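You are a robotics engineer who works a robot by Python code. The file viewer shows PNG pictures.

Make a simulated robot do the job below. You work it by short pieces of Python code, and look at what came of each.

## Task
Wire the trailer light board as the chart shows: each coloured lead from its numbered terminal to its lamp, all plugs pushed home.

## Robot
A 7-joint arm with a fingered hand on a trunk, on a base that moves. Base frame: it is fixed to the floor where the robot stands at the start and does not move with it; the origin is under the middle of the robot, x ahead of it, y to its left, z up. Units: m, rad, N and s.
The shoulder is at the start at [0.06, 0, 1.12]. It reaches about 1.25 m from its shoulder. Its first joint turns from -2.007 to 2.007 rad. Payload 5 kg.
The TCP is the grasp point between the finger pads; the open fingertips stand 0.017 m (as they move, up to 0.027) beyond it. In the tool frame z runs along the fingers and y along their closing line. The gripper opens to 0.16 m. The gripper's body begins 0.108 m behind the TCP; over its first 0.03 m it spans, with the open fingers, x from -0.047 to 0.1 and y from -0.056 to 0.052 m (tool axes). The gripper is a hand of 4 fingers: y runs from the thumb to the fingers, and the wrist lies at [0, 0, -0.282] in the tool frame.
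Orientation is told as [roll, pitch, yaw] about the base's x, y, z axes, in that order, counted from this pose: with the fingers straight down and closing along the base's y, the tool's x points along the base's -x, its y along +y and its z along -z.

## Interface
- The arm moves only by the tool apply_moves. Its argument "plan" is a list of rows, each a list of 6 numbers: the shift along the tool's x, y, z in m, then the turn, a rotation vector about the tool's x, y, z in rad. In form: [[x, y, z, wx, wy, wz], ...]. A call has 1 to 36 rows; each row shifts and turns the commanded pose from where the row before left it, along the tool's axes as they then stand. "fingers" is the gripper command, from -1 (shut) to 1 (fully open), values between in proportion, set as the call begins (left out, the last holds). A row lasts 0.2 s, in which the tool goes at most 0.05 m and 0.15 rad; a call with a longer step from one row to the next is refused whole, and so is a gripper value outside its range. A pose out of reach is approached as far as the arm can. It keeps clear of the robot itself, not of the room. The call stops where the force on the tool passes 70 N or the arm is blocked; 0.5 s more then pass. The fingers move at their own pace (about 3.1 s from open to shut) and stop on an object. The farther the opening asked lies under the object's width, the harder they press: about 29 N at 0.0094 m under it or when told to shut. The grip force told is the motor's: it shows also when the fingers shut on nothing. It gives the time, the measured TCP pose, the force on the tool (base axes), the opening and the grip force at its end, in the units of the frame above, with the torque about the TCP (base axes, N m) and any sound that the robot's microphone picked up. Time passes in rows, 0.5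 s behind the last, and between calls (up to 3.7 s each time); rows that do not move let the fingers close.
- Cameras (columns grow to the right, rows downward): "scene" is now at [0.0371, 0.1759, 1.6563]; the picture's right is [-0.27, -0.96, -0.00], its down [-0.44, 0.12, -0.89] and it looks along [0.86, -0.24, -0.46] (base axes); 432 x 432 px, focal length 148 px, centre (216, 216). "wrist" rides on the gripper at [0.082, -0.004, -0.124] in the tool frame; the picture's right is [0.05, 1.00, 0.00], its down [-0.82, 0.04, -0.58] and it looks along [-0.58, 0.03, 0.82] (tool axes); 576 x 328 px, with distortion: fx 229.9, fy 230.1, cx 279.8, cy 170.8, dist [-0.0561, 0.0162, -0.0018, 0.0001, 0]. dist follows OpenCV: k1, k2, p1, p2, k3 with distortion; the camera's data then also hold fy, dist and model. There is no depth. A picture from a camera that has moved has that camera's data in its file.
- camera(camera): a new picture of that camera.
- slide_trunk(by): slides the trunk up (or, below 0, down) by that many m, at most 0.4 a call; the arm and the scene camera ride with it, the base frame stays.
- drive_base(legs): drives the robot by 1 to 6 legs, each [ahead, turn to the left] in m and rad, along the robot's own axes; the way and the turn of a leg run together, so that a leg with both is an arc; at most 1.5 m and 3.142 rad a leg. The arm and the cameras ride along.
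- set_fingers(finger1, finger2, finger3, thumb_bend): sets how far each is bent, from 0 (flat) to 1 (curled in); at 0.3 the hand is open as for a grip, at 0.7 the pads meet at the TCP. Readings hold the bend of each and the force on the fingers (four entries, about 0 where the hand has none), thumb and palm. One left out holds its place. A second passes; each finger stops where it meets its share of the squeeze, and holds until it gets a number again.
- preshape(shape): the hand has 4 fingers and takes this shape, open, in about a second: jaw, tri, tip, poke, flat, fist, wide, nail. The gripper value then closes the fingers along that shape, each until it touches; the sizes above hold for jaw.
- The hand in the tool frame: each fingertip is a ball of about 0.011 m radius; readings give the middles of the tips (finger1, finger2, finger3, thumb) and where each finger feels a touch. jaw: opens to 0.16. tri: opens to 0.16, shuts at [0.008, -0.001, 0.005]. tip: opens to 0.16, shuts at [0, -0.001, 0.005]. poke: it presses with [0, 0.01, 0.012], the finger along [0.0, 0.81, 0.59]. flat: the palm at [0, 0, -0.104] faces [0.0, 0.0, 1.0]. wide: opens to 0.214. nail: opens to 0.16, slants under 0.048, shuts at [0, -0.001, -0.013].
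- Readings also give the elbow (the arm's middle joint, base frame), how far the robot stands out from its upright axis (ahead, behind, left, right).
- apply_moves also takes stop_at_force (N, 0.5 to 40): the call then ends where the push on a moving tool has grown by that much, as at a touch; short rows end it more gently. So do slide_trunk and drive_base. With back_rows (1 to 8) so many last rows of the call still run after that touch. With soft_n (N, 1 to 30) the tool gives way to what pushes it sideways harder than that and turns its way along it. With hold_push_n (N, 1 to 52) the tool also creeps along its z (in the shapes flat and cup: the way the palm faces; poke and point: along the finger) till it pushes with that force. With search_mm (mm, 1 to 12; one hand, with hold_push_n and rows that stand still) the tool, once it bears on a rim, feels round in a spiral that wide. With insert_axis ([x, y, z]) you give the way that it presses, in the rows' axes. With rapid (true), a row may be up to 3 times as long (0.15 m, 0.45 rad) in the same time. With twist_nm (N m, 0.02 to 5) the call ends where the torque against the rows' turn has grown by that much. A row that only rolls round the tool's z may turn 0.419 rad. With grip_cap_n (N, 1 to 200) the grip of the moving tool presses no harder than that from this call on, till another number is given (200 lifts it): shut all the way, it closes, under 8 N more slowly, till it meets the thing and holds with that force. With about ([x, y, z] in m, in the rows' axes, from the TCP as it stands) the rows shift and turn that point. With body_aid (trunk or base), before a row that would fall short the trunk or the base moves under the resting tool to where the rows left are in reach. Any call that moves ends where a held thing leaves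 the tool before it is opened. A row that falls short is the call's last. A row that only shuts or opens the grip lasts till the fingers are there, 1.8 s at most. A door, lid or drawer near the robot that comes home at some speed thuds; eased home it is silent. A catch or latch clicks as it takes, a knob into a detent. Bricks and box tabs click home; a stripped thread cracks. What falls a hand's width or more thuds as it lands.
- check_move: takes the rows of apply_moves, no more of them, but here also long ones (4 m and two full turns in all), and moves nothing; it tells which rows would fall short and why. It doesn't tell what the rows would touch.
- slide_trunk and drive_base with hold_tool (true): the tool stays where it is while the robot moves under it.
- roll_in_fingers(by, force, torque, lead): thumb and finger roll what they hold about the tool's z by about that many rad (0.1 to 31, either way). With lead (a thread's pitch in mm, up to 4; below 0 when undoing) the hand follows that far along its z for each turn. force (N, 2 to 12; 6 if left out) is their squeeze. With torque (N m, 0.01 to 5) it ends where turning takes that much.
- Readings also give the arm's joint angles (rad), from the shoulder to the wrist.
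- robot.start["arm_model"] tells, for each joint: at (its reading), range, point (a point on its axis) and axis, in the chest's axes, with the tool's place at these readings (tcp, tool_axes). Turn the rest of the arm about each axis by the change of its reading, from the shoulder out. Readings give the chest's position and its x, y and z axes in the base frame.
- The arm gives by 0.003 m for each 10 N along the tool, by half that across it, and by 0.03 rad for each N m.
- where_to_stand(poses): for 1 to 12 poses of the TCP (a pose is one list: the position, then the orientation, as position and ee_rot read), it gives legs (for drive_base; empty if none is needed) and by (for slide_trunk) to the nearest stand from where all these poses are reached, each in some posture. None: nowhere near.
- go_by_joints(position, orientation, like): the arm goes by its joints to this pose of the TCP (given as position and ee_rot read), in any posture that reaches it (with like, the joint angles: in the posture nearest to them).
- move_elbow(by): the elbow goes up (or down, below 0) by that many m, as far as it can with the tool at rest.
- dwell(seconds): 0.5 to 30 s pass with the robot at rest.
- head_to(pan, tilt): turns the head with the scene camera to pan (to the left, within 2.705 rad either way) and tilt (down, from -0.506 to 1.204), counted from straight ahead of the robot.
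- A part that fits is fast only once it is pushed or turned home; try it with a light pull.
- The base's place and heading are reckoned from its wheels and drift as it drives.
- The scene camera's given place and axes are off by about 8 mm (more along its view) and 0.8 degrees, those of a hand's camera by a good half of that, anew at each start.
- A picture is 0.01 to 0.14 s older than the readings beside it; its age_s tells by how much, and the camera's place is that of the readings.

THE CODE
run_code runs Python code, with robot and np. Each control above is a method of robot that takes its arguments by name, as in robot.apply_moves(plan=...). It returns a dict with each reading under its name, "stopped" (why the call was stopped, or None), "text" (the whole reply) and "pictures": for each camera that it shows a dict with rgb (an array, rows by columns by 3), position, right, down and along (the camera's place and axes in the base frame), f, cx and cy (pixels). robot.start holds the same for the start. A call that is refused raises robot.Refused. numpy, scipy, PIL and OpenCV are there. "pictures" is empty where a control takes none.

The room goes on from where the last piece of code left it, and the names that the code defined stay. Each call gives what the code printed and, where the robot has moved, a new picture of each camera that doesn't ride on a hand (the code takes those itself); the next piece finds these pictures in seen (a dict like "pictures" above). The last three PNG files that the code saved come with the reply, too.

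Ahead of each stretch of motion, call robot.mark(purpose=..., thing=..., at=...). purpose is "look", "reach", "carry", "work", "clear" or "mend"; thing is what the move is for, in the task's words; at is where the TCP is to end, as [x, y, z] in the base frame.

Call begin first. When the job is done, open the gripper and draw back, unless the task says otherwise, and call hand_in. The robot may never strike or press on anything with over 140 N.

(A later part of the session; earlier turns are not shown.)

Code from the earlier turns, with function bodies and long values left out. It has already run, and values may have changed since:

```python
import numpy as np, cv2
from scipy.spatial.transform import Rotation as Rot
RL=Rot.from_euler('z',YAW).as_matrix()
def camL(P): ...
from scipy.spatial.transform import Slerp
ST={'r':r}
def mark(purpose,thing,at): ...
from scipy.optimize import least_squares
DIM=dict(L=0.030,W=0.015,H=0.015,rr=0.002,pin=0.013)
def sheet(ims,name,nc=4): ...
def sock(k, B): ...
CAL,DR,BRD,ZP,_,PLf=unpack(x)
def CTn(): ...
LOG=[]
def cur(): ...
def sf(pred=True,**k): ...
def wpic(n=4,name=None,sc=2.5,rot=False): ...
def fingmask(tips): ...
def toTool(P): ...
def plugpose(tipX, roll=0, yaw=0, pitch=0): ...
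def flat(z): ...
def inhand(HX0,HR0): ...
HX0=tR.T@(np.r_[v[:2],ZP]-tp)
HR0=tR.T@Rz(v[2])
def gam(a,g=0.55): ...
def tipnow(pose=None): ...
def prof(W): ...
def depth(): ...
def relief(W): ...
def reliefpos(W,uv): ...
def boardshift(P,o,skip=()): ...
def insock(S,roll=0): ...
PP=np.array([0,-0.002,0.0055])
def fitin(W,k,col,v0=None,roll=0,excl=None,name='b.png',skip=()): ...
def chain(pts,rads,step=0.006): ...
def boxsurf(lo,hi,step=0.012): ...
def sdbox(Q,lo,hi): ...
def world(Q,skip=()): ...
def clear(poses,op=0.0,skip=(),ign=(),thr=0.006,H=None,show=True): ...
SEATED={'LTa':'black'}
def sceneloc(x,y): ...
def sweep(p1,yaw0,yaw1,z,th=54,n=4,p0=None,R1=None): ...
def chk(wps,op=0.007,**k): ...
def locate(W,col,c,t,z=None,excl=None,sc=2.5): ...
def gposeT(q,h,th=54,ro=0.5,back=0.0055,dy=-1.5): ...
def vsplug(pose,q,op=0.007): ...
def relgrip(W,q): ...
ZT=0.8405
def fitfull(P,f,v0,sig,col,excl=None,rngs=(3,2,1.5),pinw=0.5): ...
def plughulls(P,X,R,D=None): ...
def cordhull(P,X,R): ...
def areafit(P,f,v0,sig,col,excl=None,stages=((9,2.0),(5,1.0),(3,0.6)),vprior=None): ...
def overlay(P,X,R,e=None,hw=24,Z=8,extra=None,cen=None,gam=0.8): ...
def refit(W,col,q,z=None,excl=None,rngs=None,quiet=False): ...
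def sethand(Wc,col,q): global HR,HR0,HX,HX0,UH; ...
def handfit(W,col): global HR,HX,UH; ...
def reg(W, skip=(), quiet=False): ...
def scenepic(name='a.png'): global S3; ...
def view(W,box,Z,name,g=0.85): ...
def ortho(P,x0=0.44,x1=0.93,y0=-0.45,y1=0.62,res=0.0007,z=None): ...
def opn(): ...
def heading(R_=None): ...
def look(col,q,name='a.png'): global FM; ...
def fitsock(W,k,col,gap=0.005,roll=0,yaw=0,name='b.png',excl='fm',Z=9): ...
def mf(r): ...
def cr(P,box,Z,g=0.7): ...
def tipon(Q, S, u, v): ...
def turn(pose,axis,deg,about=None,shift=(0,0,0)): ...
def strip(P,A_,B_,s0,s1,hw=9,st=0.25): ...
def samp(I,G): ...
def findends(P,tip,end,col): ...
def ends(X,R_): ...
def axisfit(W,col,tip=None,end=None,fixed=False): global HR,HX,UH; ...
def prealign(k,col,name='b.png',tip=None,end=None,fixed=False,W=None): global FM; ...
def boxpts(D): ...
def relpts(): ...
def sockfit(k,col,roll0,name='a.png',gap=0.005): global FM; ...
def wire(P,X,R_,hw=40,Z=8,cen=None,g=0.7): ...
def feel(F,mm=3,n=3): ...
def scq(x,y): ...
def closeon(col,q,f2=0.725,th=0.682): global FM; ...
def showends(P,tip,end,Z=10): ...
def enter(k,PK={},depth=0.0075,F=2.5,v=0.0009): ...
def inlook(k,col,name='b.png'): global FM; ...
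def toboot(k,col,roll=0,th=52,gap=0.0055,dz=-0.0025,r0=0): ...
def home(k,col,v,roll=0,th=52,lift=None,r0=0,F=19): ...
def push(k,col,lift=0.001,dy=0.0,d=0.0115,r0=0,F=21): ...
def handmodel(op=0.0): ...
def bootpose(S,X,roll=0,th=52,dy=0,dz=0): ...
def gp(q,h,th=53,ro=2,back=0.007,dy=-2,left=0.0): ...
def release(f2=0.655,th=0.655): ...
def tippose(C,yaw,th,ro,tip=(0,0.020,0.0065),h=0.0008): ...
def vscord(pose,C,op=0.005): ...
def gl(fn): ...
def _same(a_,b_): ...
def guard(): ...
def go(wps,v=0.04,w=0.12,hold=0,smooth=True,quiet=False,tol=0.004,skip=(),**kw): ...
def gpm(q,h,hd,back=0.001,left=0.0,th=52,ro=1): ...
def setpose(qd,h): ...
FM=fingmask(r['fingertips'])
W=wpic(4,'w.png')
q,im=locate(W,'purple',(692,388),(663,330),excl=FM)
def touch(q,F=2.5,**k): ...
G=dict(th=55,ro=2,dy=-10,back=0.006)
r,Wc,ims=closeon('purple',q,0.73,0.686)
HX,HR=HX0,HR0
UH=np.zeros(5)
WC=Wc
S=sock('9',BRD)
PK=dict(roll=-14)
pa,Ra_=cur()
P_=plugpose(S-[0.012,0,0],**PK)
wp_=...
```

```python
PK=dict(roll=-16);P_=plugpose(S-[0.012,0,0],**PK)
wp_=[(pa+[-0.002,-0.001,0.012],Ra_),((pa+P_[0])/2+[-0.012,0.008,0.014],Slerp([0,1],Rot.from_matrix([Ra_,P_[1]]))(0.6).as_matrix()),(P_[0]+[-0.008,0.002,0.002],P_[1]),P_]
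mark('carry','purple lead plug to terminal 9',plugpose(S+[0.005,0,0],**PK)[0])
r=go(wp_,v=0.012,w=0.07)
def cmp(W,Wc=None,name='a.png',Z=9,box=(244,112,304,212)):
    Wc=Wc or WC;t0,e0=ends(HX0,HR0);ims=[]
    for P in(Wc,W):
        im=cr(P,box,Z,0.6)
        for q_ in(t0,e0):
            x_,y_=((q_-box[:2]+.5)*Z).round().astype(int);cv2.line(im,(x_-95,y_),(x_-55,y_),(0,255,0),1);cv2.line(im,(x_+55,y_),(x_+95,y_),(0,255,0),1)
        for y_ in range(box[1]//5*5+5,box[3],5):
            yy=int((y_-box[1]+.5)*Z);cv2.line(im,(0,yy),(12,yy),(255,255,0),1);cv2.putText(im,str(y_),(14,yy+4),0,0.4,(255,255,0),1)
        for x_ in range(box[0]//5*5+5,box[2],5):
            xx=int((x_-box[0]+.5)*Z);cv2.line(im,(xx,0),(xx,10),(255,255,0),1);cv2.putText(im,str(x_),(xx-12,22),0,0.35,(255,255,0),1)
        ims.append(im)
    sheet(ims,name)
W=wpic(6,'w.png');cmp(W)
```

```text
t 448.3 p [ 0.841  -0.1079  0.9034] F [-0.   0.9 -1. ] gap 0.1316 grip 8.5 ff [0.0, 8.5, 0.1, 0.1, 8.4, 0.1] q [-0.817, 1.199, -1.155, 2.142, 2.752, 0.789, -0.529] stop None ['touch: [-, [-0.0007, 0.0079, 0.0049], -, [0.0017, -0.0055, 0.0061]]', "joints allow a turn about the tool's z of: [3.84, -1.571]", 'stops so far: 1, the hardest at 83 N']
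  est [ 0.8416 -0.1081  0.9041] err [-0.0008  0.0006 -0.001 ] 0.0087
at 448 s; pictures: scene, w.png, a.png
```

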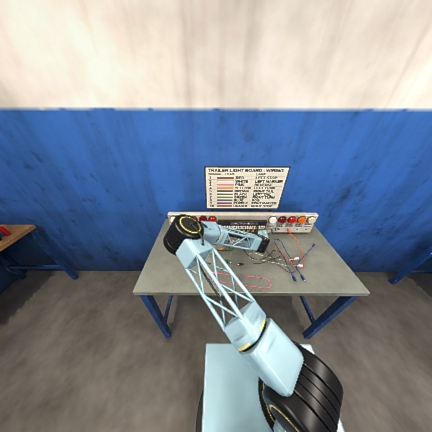

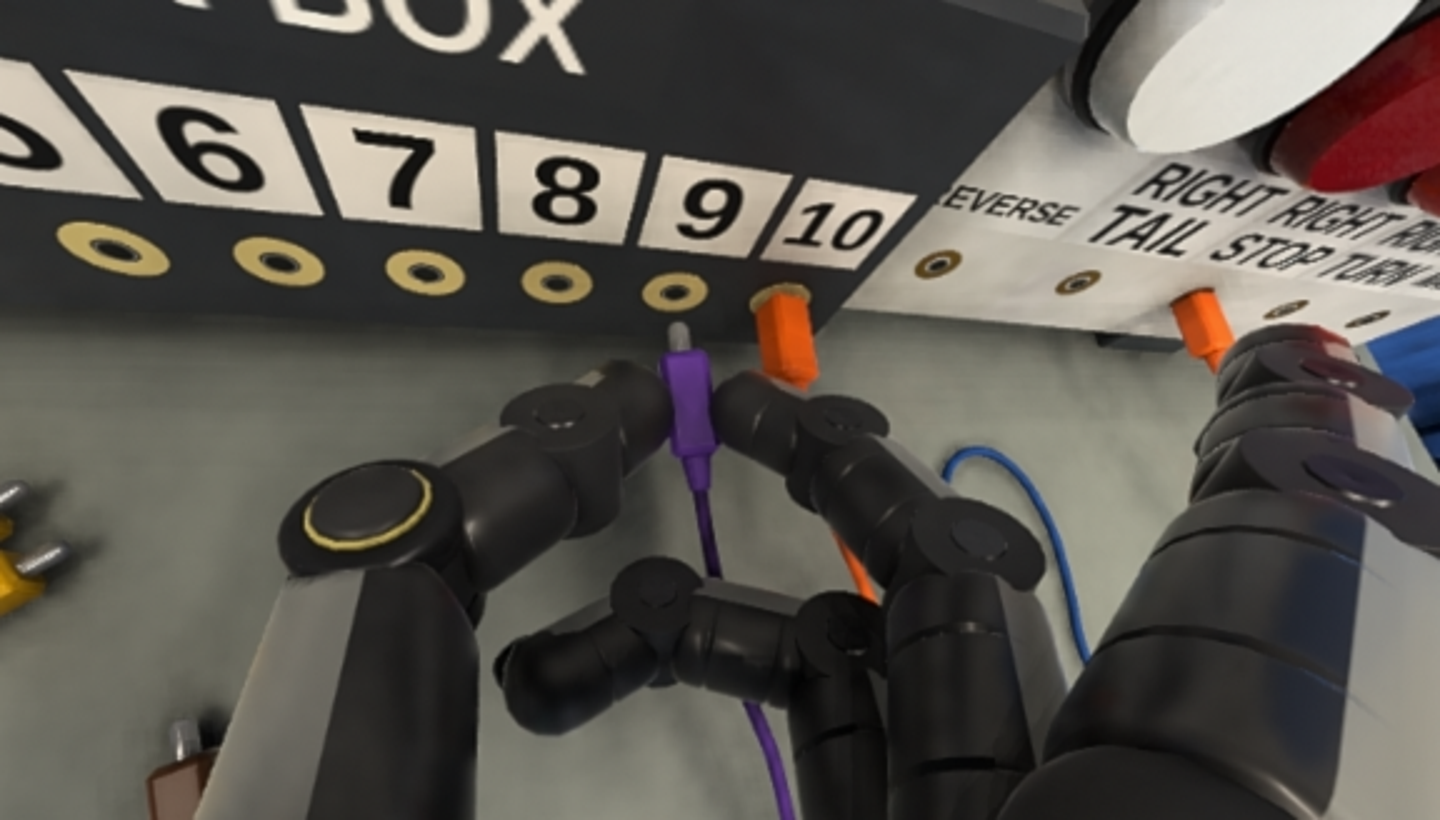

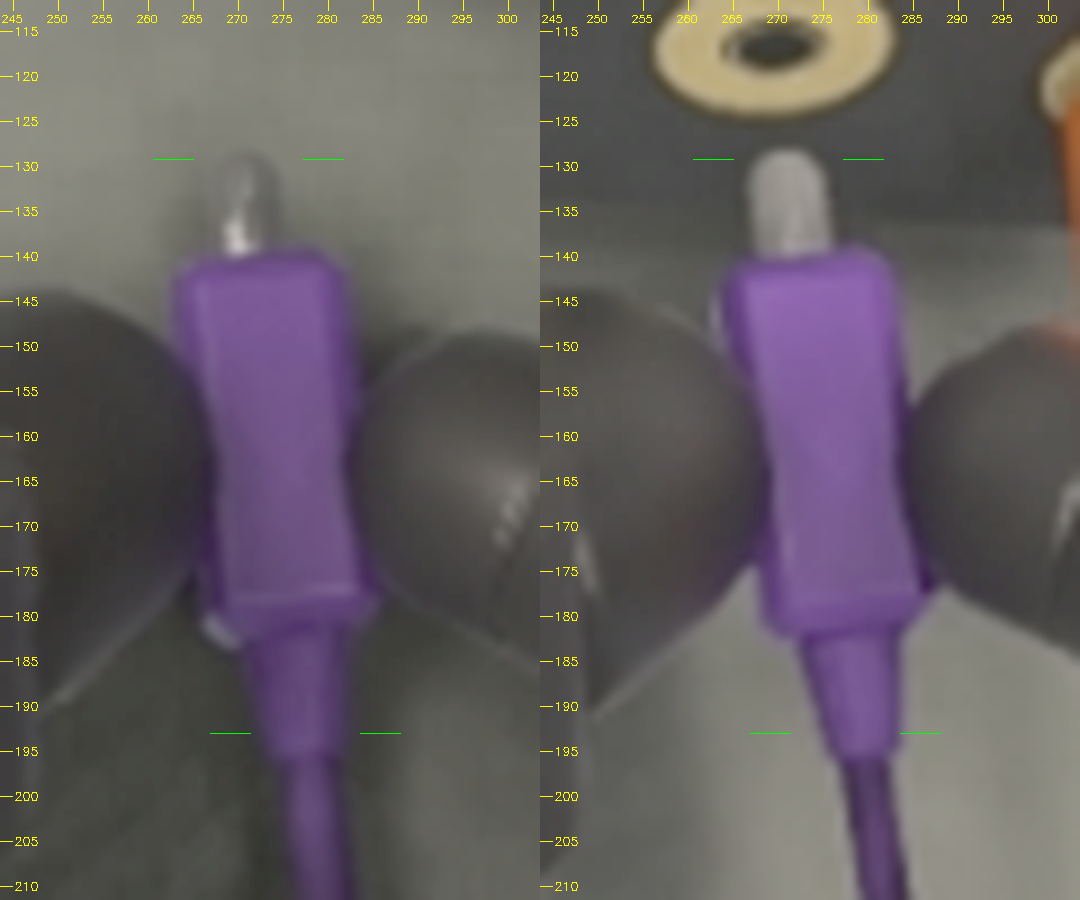

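```python
FM=fingmask(ST['r']['fingertips']);Qt=toTool(W);fI=inhand(HX0,HR0)
print(DIM)
ims=[]
for pt_ in(0,5,10):
    def fp(u):return fI(np.array([u[0],u[1],u[2],np.radians(pt_),u[3]]))
    u,rms,dl=areafit(Qt,fp,np.zeros(4),[.003,.003,.2,.1],'purple',FM)
    X_,R_=fp(u);print(pt_,(u[:2]*1000).round(1),np.degrees(u[2:]).round(1),rms,dl,ends(X_,R_));ims.append(wire(Qt,X_,R_,hw=42,Z=10,cen=(275,162))[:,170:670])
sheet(ims,'a.png')
```

```text
{'L': 0.026, 'W': 0.0124, 'H': 0.0118, 'rr': 0.002, 'pin': 0.0107}
0 [ 0.1 -1.2] [1.3 2.9] 0.1208894321027885 0.35702504135675917 (array([271.3249, 129.0245]), array([279.2394, 192.5578]))
5 [-0.6 -1.4] [2.1 5.1] 0.11904409647092046 0.2565791957874887 (array([271.0073, 127.8194]), array([279.3942, 193.3527]))
10 [-1.4 -1.5] [3.  6.9] 0.11442367493641044 0.2349972108744843 (array([270.7955, 126.7671]), array([279.4375, 193.9018]))
at 448 s; pictures: a.png
```

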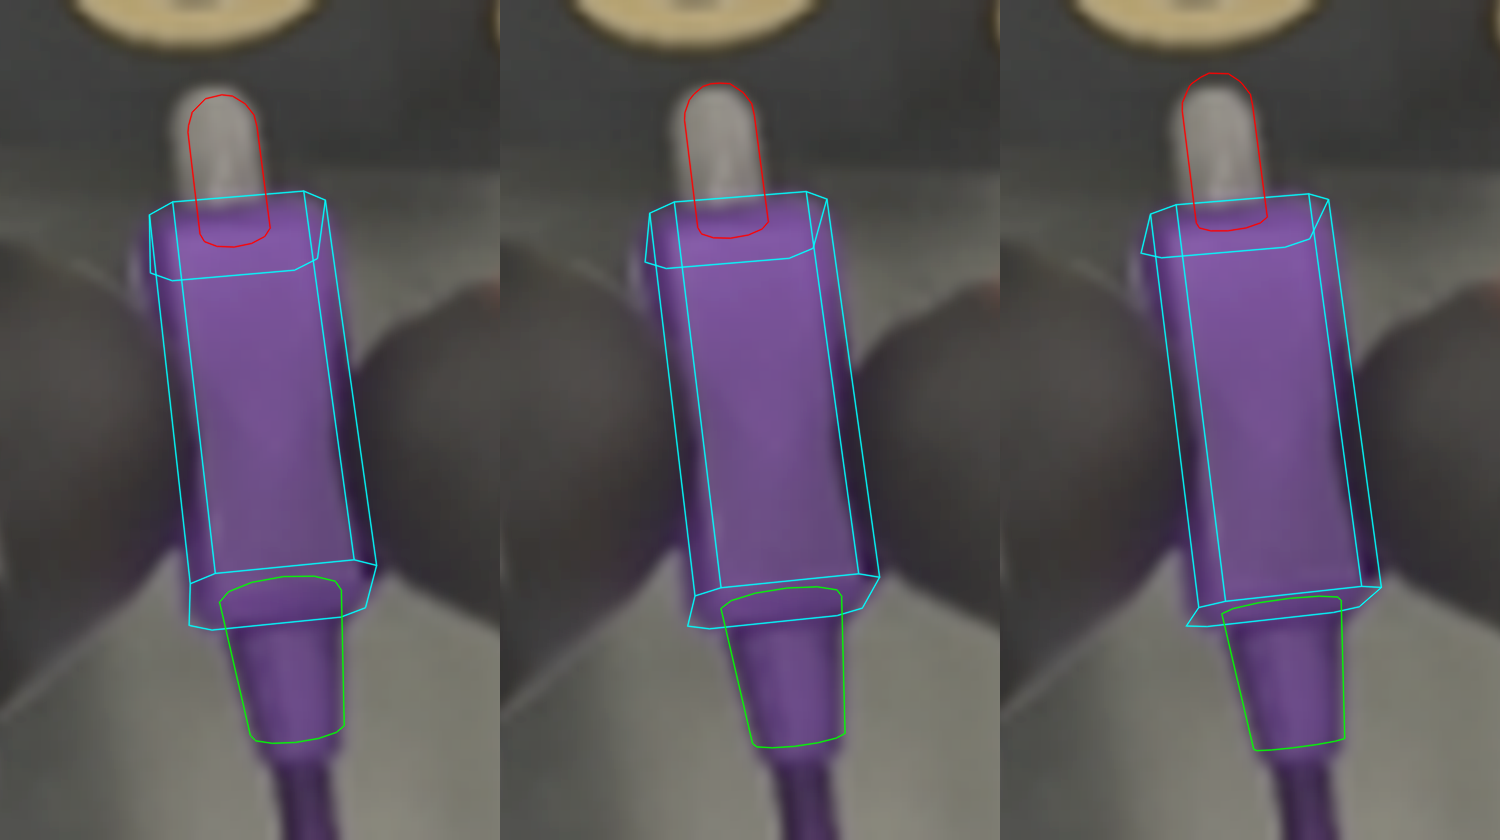

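```python
for r_,_,_ in LOG[-7:]:print(r_['t'],list(r_['pictures']))
Wt=[camL(r_['pictures']['wrist']) for r_,_,_ in LOG[-7:] if 'wrist' in r_['pictures']]
if Wt:cmp(WC,Wt[-2])
```

```text
438.9 []
440.0 []
441.6 []
442.2 []
444.3 []
445.4 []
448.3 []
at 448 s; pictures: none, as the robot has not moved
```

```python
def setfit(tip,endx,pitch):
    global HX,HR,UH
    f_=inhand(HX0,HR0);g_=lambda u:f_(np.array([u[0],u[1],u[2],np.radians(pitch),0]))
    s_=least_squares(lambda u:np.r_[ends(*g_(u))[0]-tip,ends(*g_(u))[1][0]-endx],np.zeros(3),x_scale=[.001,.001,.03])
    UH=np.r_[s_.x,np.radians(pitch),0];HX,HR=f_(UH);print('slide,side',(UH[:2]*1e3).round(1),'yaw',np.degrees(UH[2]).round(1),ends(HX,HR))
def aim(k,W):
    Q,pose,o=reg(W);ST['est']=pose;t_=tipnow(pose)-sock(k,BRD);ax=pose[1]@HR[:,0]
    print('tip-socket mm',(t_*1000).round(1),'yaw,pitch',np.degrees([np.arctan2(ax[1],ax[0])-BRD[3],np.arcsin(ax[2])]).round(1),'tilt',round(np.degrees(np.arccos(-pose[1][2,2])),1))
setfit(np.array([270.9,128.4]),279.3,4);aim('9',W)
mark('work','purple lead plug into terminal 9',plugpose(S+[0.005,0,0],**PK)[0])
r=enter('9',PK,depth=0.004,F=2.0)
W,E,gap,yaw,pit=inlook('9','purple');cmp(W)
```

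```text
slide,side [-0.8 -0.7] yaw 1.6 (array([270.9, 128.4]), array([279.3 , 193.64]))
reg ['5', '6', '7', '8', '9', 'REV'] res 0.09 shift mm [ 1.  -2.1  0.2]
tip-socket mm [-11.3   0.4   1.8] yaw,pitch [2.9 3.8] tilt 58.5
stopped [-0.4 -0.6  0.3] [0.0, 8.8, 0.0, 0.1, 9.0, 0.1] tip [2.  0.5 0.6] ['touch: [-, [-0.0017, 0.0082, 0.0043], -, [0.0013, -0.0046, 0.0059]]']
9 gap 9.5 yaw 0.9 pitch -0.5 boot-socket [-46.1  -0.8   0.4] rigid tip [ 2.6 -0.3  0.3] boot moved px [0.9 2.1] rings 6
at 452 s; pictures: scene, b.png, a.png
```

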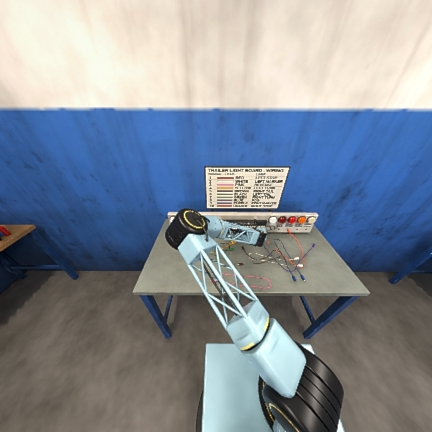

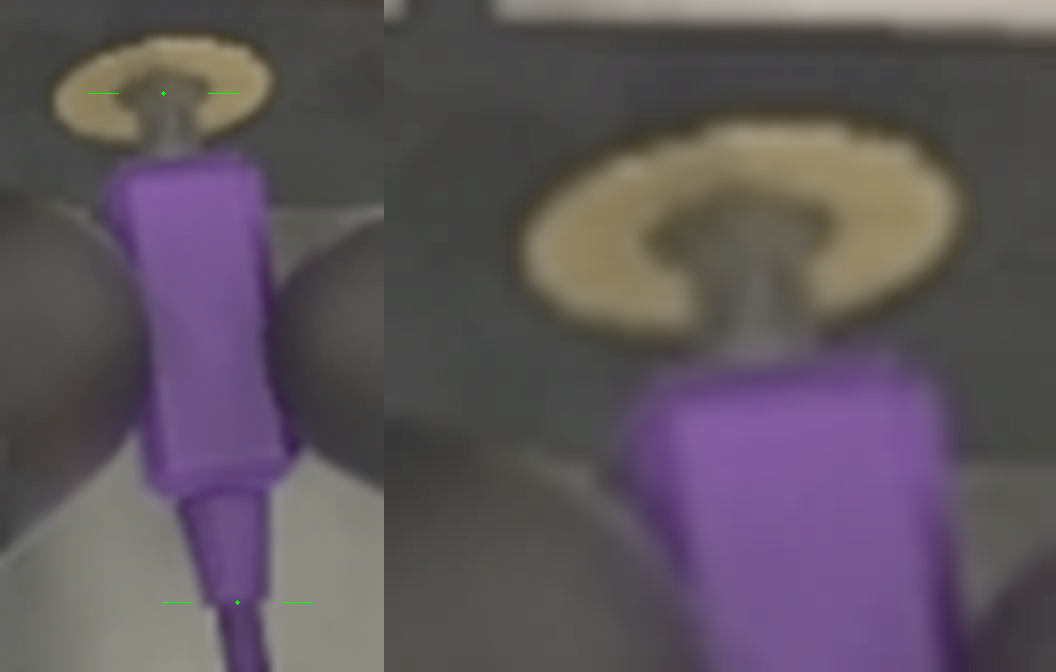

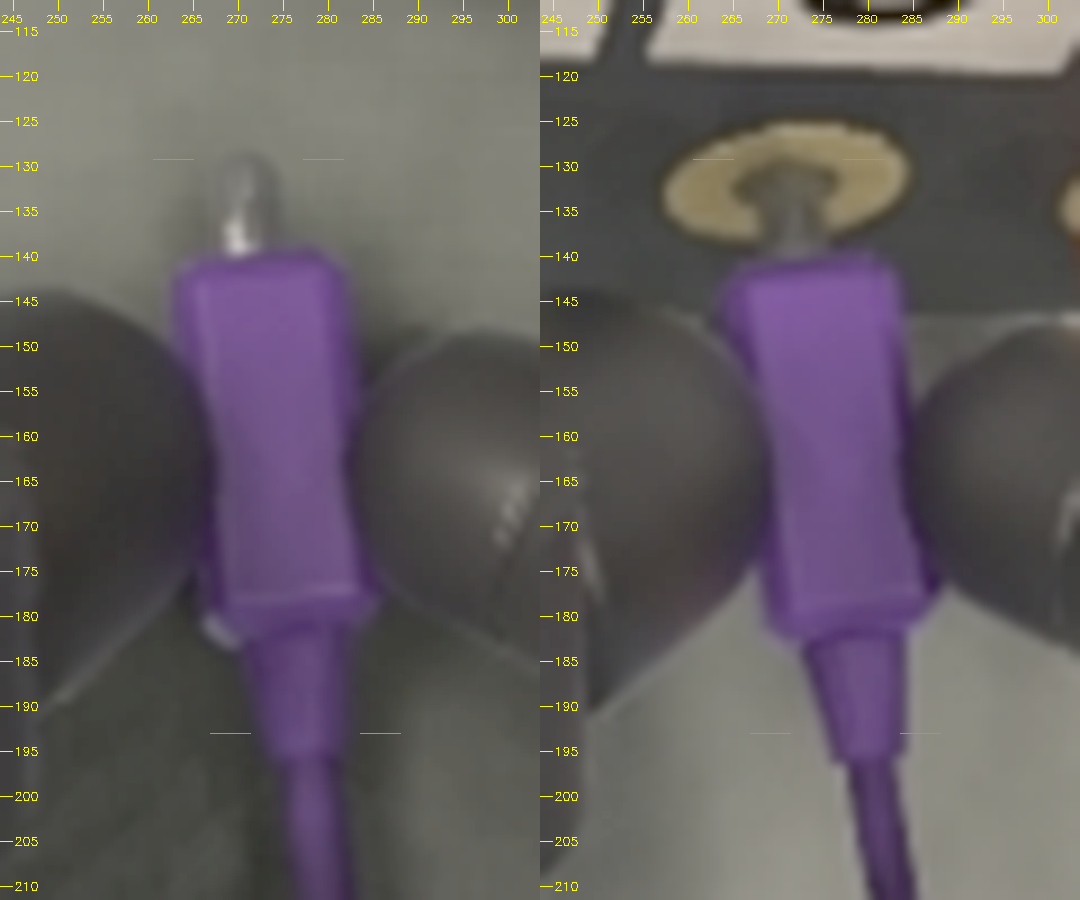

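```python
def deeper(k,col,d=0.0065,F=5.0):
    p_,R_=cur();r=go([(p_+[d,0,0],R_)],v=0.0012,smooth=False,stop_at_force=F,quiet=True)
    print('stopped' if r['stopped'] else 'no stop',(np.array(r['force'])@RL).round(1),r['finger forces'],[l for l in r['text'].split('\n') if l.startswith(('touch','heard'))])
    o_=inlook(k,col);cmp(o_[0]);return r
r=deeper('9','purple',0.006,5.5)
```

```text
stopped [-2.6  0.8 -0.1] [0.0, 8.8, 0.1, 0.1, 9.0, 0.1] ['touch: [-, [-0.0013, 0.0094, 0.0053], -, [0.0003, -0.0045, 0.006]]']
9 gap 9.4 yaw 2.1 pitch -0.9 boot-socket [-46.   -1.7   0.7] rigid tip [ 3.  -0.4  0.6] boot moved px [2.2 2.5] rings 6
at 453 s; pictures: scene, b.png, a.png
```

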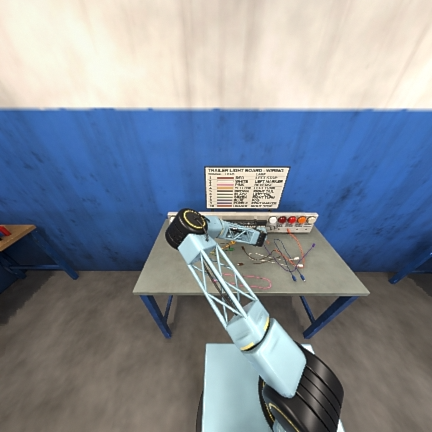

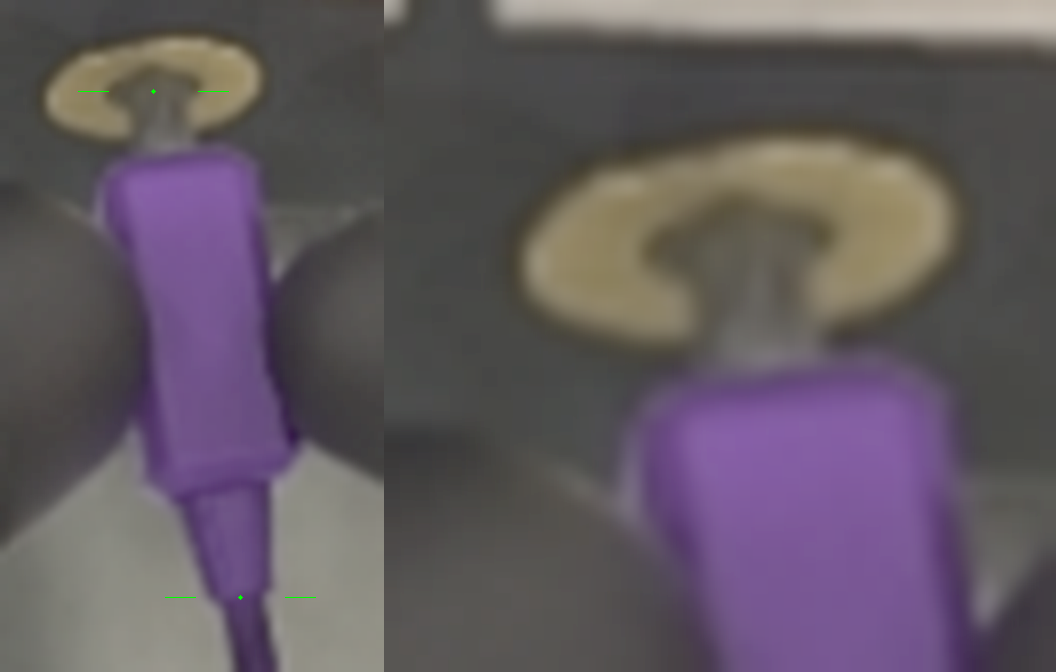

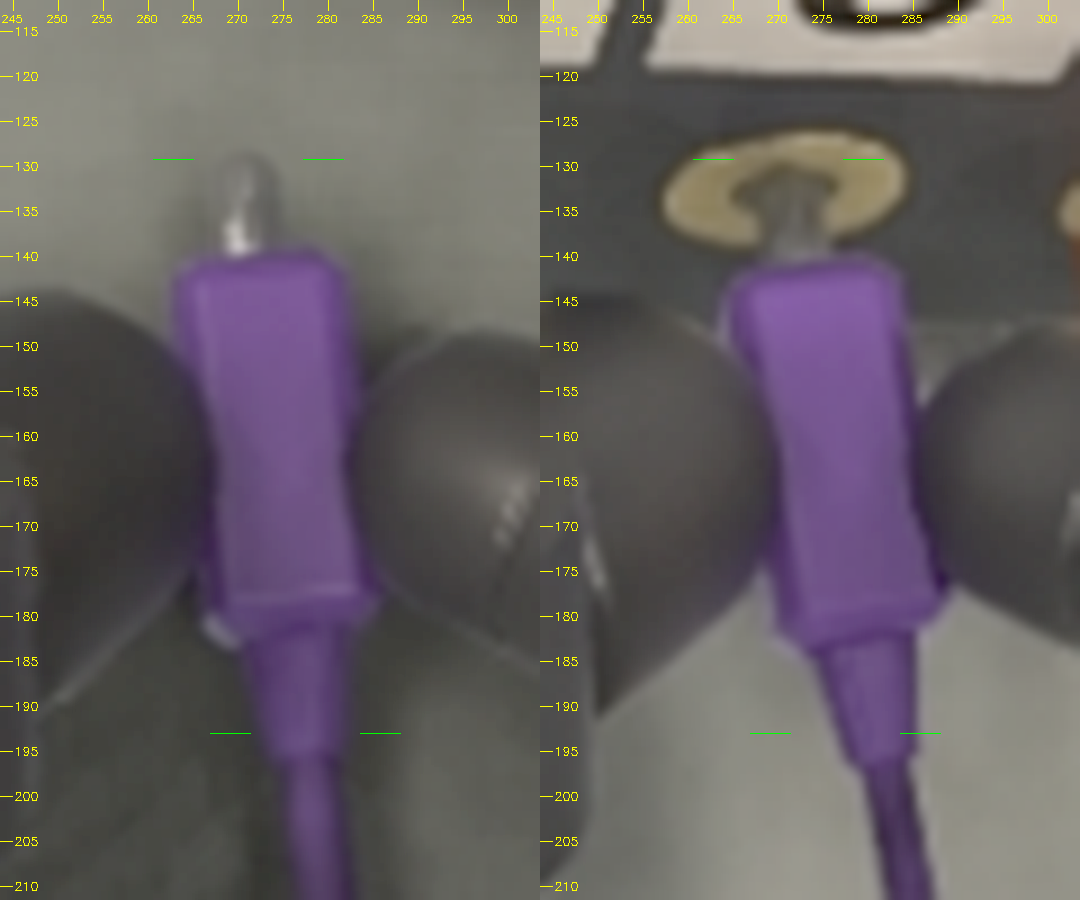

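```python
pa,Ra_=cur();print(pa)
PKa=pa.copy()
go([(pa+[-0.0035,0.0003,0],Ra_),(pa+[-0.0035,0.0006,-0.0034],Ra_)],v=0.003,smooth=False,quiet=True)
p_,R_=cur();print(p_)
r=go([(p_+[0.009,0,0],R_)],v=0.001,smooth=False,stop_at_force=3,quiet=True)
print('stopped' if r['stopped'] else 'no stop',(np.array(r['force'])@RL).round(1),r['finger forces'],cur()[0]-PKa,[l for l in r['text'].split('\n') if l.startswith(('touch','heard'))])
o_=inlook('9','purple');cmp(o_[0])
```

```text
[ 0.8579 -0.108   0.9051]
[ 0.8542 -0.1069  0.9019]
stopped [-1.2 -0.9 -0.6] [0.1, 8.7, 0.0, 0.0, 8.3, 0.0] [ 0.0021  0.0006 -0.0038] ['touch: [-, [-0.0001, 0.0096, 0.005], -, [0.0003, -0.004, 0.0057]]']
9 gap 7.4 yaw 2.0 pitch 4.1 boot-socket [-43.8  -1.6  -3.1] rigid tip [ 5.5 -0.6 -3.3] boot moved px [1.7 3. ] rings 5
at 456 s; pictures: scene, b.png, a.png
```

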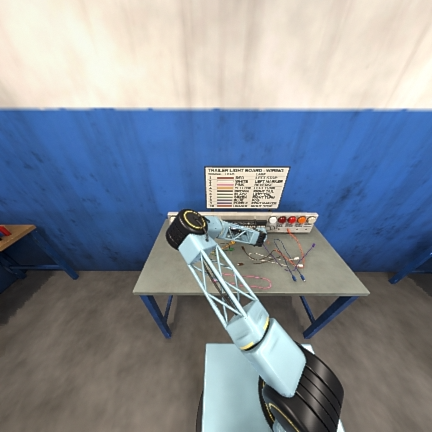

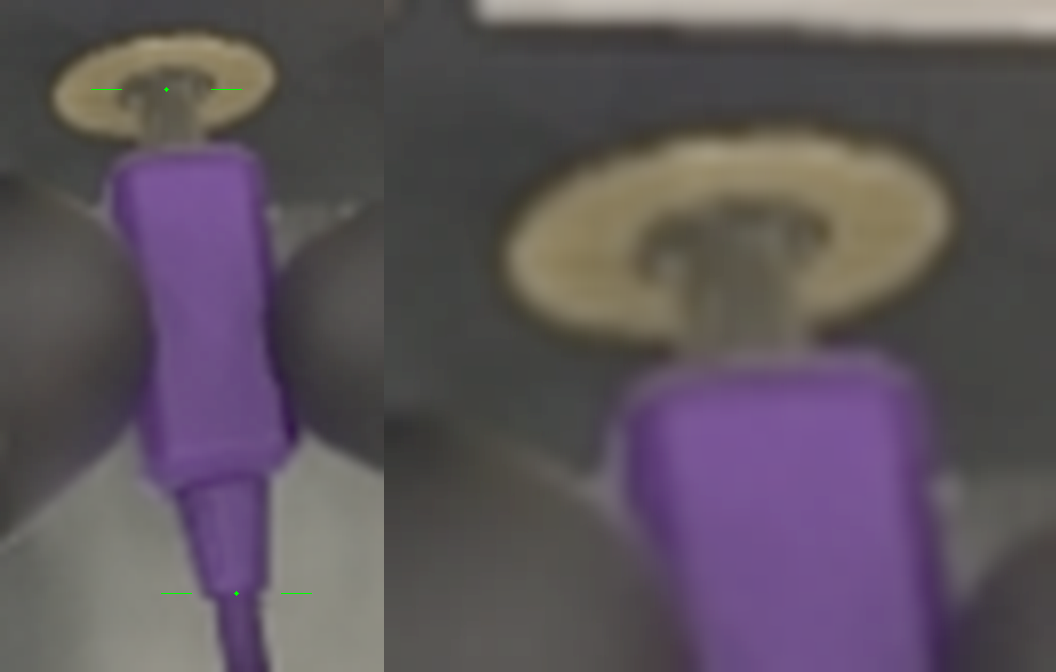

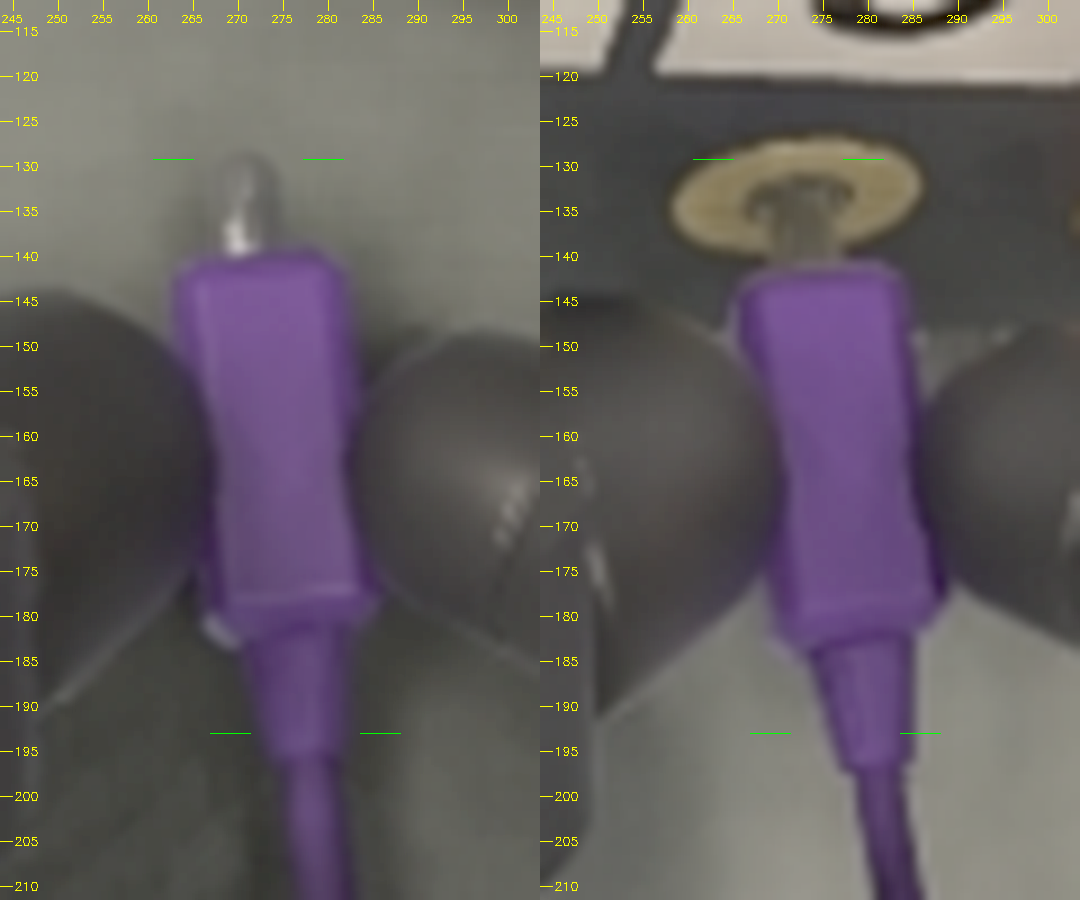

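```python
def levelin(k,col,pitch,yaw=0,d=0.006,F=6):
    S_=sock(k,BRD);P1=turn(turn(cur(),'y',pitch,about=S_),'z',yaw,about=S_)
    r=go([(P1[0]+[0.0008,0,0],P1[1]),(P1[0]+[d,0,0],P1[1])],v=0.0012,w=0.03,smooth=False,stop_at_force=F,quiet=True)
    print('stopped' if r['stopped'] else 'no stop',(np.array(r['force'])@RL).round(1),r['finger forces'],[l for l in r['text'].split('\n') if l.startswith(('touch','heard'))])
    o_=inlook(k,col);cmp(o_[0]);return r
P1=turn(cur(),'y',5,about=S);print(P1[0]-cur()[0],np.degrees(np.arccos(-P1[1][2,2])))
r=levelin('9','purple',5,-1.2,0.006,6)
```

```text
[0.0006 0.     0.0023] 49.885975827462616
stopped [-3.  -0.1 -0.6] [0.0, 8.9, 0.0, 0.1, 8.6, 0.0] ['touch: [-, [0.0, 0.009, 0.005], -, [0.0005, -0.004, 0.0052]]']
9 gap 5.7 yaw -0.2 pitch -0.9 boot-socket [-42.3   0.1   0.7] rigid tip [ 7.3 -0.  -3.4] boot moved px [1.8 3.6] rings 5
at 458 s; pictures: scene, b.png, a.png
```

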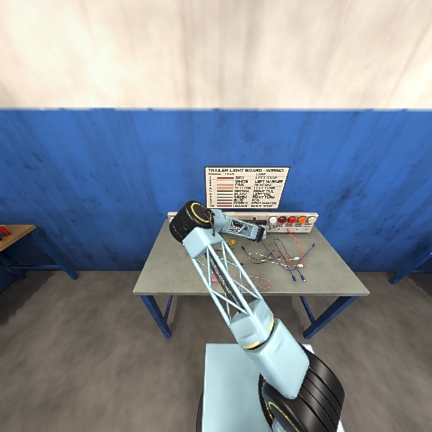

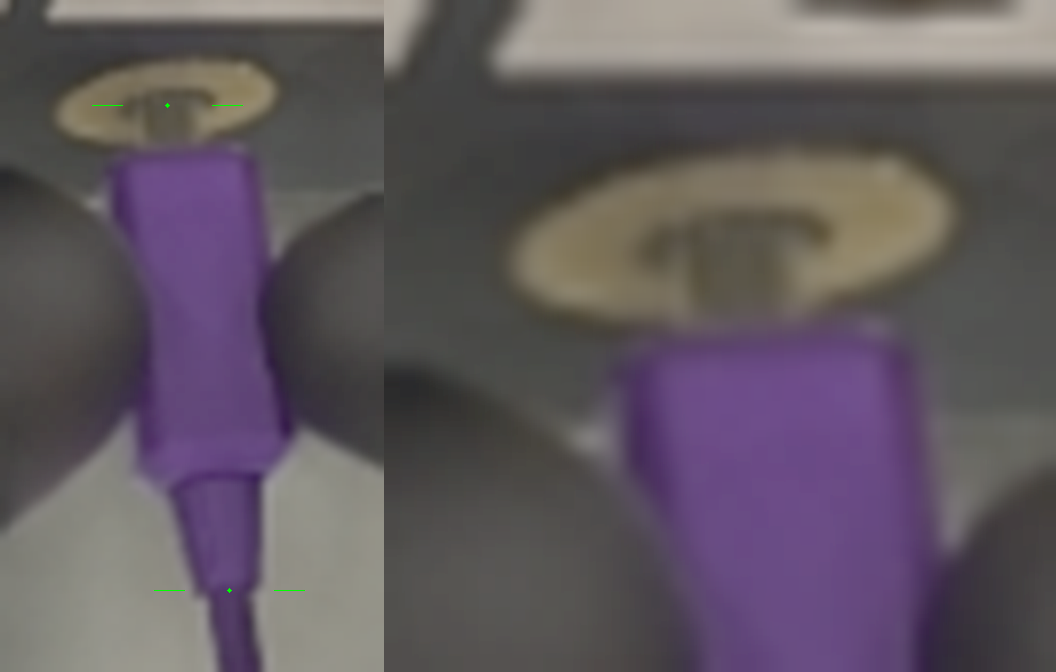

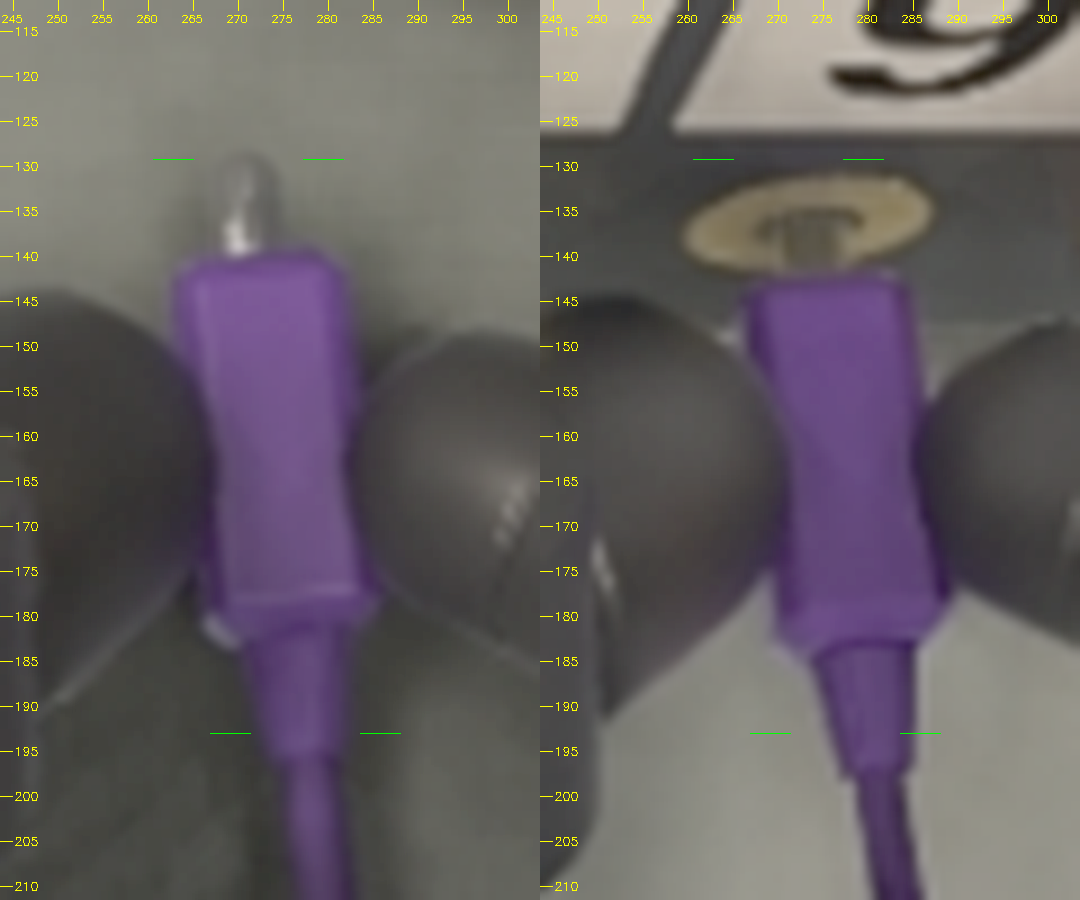

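```python
_world0=world
def world(Q,skip=()):
    o_=_world0(Q,skip=tuple(SEATED))
    dp=[np.minimum(sdbox(Q,sock(k_,BRD)-[0.027,0.0045,0.0045],sock(k_,BRD)+[0,0.0045,0.0045])-0.0022,sdbox(Q,sock(k_,BRD)-[0.05,0,0.002],sock(k_,BRD))-0.0035) for k_ in SEATED if k_ not in skip]
    if dp:o_['plugs']=np.min(dp,0)
    return o_
for op_ in(0,0.003,0.007):print('now',op_,end=' ');clear([cur()],op_,thr=0.012)
for r_ in(-12,-16,-20,-24):
  for X_,op_ in((-0.040,0.007),(-0.040,-0.003),(-0.029,-0.002)):
    print(r_,X_,op_,end=' ');clear([bootpose(S,X_,r_,52,dz=-0.005)],op_,thr=0.012)
```

```text
now 0 clearance mm {'f2/box': (8.7, 0), 'f2/plugs': (3.4, 0), 'th/box': (2.2, 0)}
now 0.003 clearance mm {'f2/box': (9.2, 0), 'f2/plugs': (2.0, 0), 'th/box': (1.7, 0)}
now 0.007 clearance mm {'f2/box': (9.8, 0), 'f2/plugs': (-0.0, 0), 'th/box': (1.1, 0)}
-12 -0.04 0.007 clearance mm {'f2/plugs': (-9.1, 0)}
-12 -0.04 -0.003 clearance mm {'f2/plugs': (-5.4, 0)}
-12 -0.029 -0.002 clearance mm {'f2/plugs': (-5.9, 0)}
-16 -0.04 0.007 clearance mm {'f2/plugs': (-6.9, 0)}
-16 -0.04 -0.003 clearance mm {'f2/plugs': (-3.5, 0)}
-16 -0.029 -0.002 clearance mm {'f1/lamp': (7.8, 0), 'f2/plugs': (-3.9, 0)}
-20 -0.04 0.007 clearance mm {'f2/plugs': (-5.2, 0)}
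-20 -0.04 -0.003 clearance mm {'f2/plugs': (-1.5, 0)}
-20 -0.029 -0.002 clearance mm {'f1/lamp': (5.7, 0), 'f2/plugs': (-2.0, 0)}
-24 -0.04 0.007 clearance mm {'f2/plugs': (-3.3, 0)}
-24 -0.04 -0.003 clearance mm {'f2/plugs': (0.5, 0)}
-24 -0.029 -0.002 clearance mm {'f1/lamp': (5.7, 0), 'f2/plugs': (-1.0, 0)}
at 458 s; pictures: none, as the robot has not moved
```

```python
def toboot(k,col,roll=0,th=52,gap=0.0055,dz=-0.0045,r0=0,op=0.660):
    S_=sock(k,BRD);r=release(op,op);bp=bootpose(S_,-(gap+0.0345),roll,th,dz=dz)
    p0,R_=cur();mid=(p0+(bp[0]-p0)*[0.65,0.5,0.3],Slerp([0,1],Rot.from_matrix([R_,bp[1]]))(0.6).as_matrix())
    r=go([mid,bp],v=0.007,w=0.06,quiet=True,grip_cap_n=26,tol=0.006);print((np.array(r['force'])@RL).round(1),r['finger forces'])
    return sockfit(k,col,r0,gap=gap)
v=toboot('9','purple',roll=-24,gap=0.0057,dz=-0.004,r0=-16)
```

```text
[-0.1 -0.7 -0.8] [0.1, 0.1, 0.0, 0.1, 0.1, 0.0]
9 gap 4.8 yaw,pitch,roll [ 1.8 15.3  2.3] side -0.4 rms 0.11 dil -0.04 PC-S [-39.2  -0.5  -3.6] rings 6
at 461 s; pictures: scene, a.png
```

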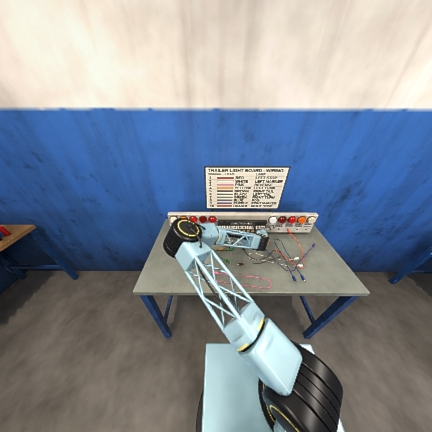

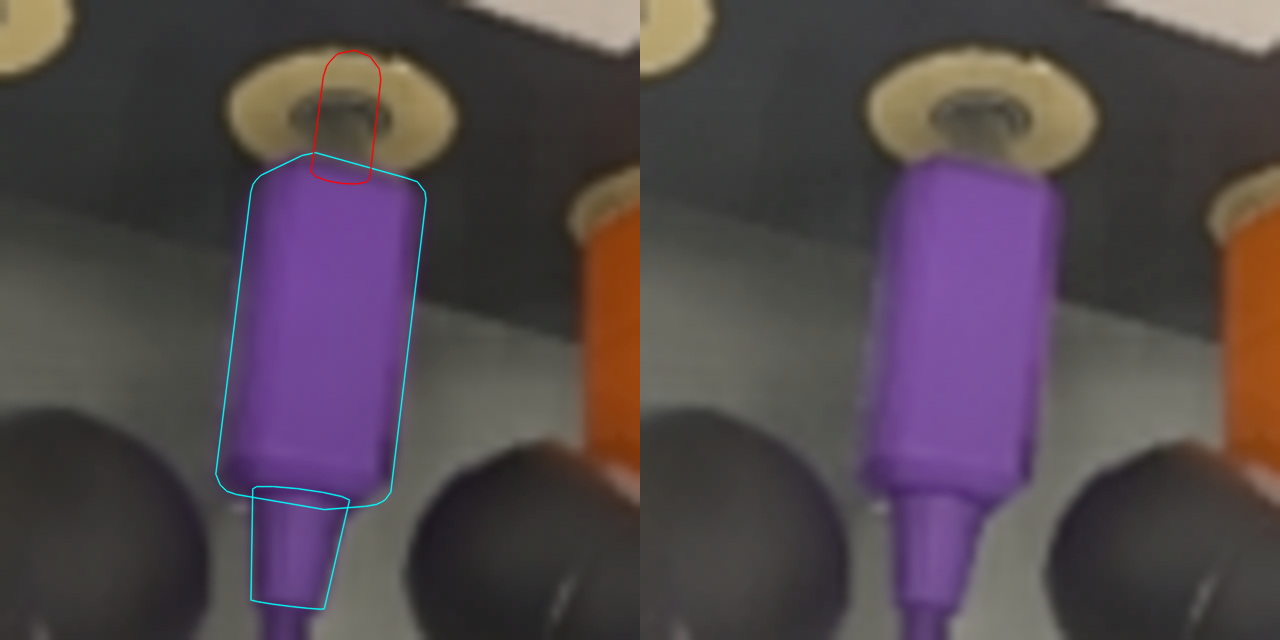

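```python
def push(k,col,lift=0.001,dy=0.0,d=0.0115,r0=0,F=21):
    S_=sock(k,BRD);p0,R_=cur();sh=np.array([0,dy,lift])
    r=go([(p0+sh+[0.0012,0,0],R_),(p0+sh+[d,0,0],R_)],v=0.0014,smooth=False,stop_at_force=F,quiet=True)
    snap='snap' in r['text'];print('SNAP' if snap else 'no snap',(np.array(r['force'])@RL).round(1),r['finger forces'],bool(r['stopped']),[l for l in r['text'].split('\n') if l.startswith(('touch','heard'))])
    if snap:
        p1,R1=cur();f_=-(np.array(r['force'])@RL)[0];r=go([(p1+[-0.0015-f_*0.0004,0,0],R1)],v=0.003,smooth=False,quiet=True,tol=0.01,skip=(k,));print('pull',(np.array(r['force'])@RL).round(1),r['finger forces'],[l for l in r['text'].split('\n') if l.startswith('heard')])
    v=sockfit(k,col,r0,gap=0.0 if snap else 0.004)
    if snap and v[0]<0.0015:SEATED[k]=col
    return r,v
pa,Ra_=cur();go([(pa+[0,0,-0.0017],Ra_)],smooth=False,quiet=True,tol=0.008)
r=sf(finger2=0.745,thumb_bend=0.70)
v=sockfit('9','purple',-10)
```

```text
t 462.7 p [ 0.8436 -0.1113  0.8904] F [-1.4  0.9  0. ] gap 0.1311 grip 7.8 ff [0.0, 7.1, 0.0, 0.0, 8.5, 0.0] q [-0.824, 1.241, -1.185, 2.114, 2.651, 0.768, -0.62] stop None ['mean force: [-0.75, -0.85, -0.32]', 'touch: [-, [0.005, 0.0041, 0.009], -, [0.0029, -0.0077, 0.0102]]', 'stops so far: 1, the hardest at 83 N']
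   [[0.0302, 0.1258, -0.0167], [0.0001, 0.0089, 0.0033], [-0.0296, -0.0259, -0.0536], [0.0004, -0.0152, 0.0063]] [0.0, 0.71, 1.0, 0.36]
9 gap 6.5 yaw,pitch,roll [ -1.7  10.6 -18.7] side -0.1 rms 0.09 dil 1.05 PC-S [-40.   -0.2  -5.5] rings 6
at 463 s; pictures: scene, a.png
```

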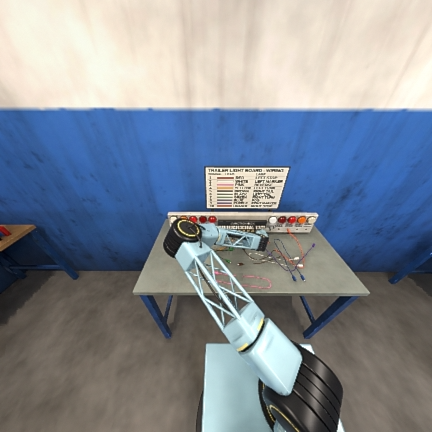

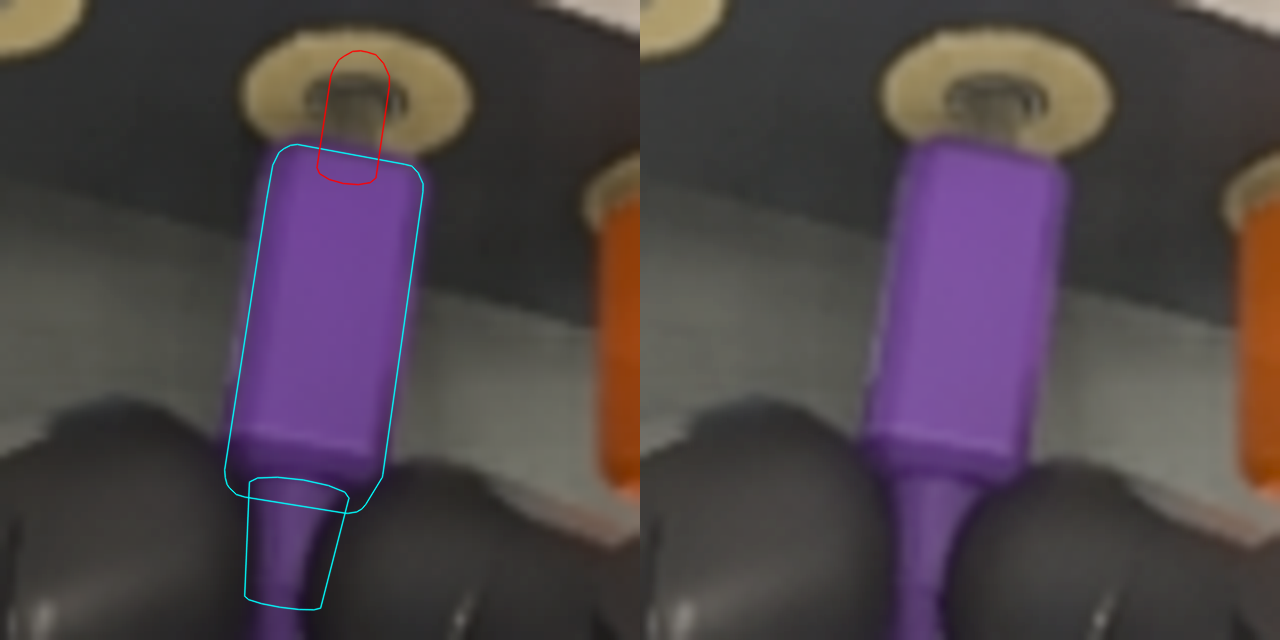

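```python
mark('work','purple lead plug home in terminal 9',cur()[0]+[0.007,0,0.002])
r,v=push('9','purple',lift=0.002,r0=-12,d=0.0125)
```

```text
no snap [-22.2   1.1  -2. ] [0.0, 13.9, 0.0, 0.0, 16.9, 0.0] False ['touch: [-, [0.0045, 0.0039, 0.0087], -, [0.0034, -0.0094, 0.0101]]']
9 gap 3.0 yaw,pitch,roll [ 3.  18.9 -5.4] side -0.2 rms 0.09 dil 0.23 PC-S [-36.9  -1.8  -4.8] rings 6
at 465 s; pictures: scene, a.png
```

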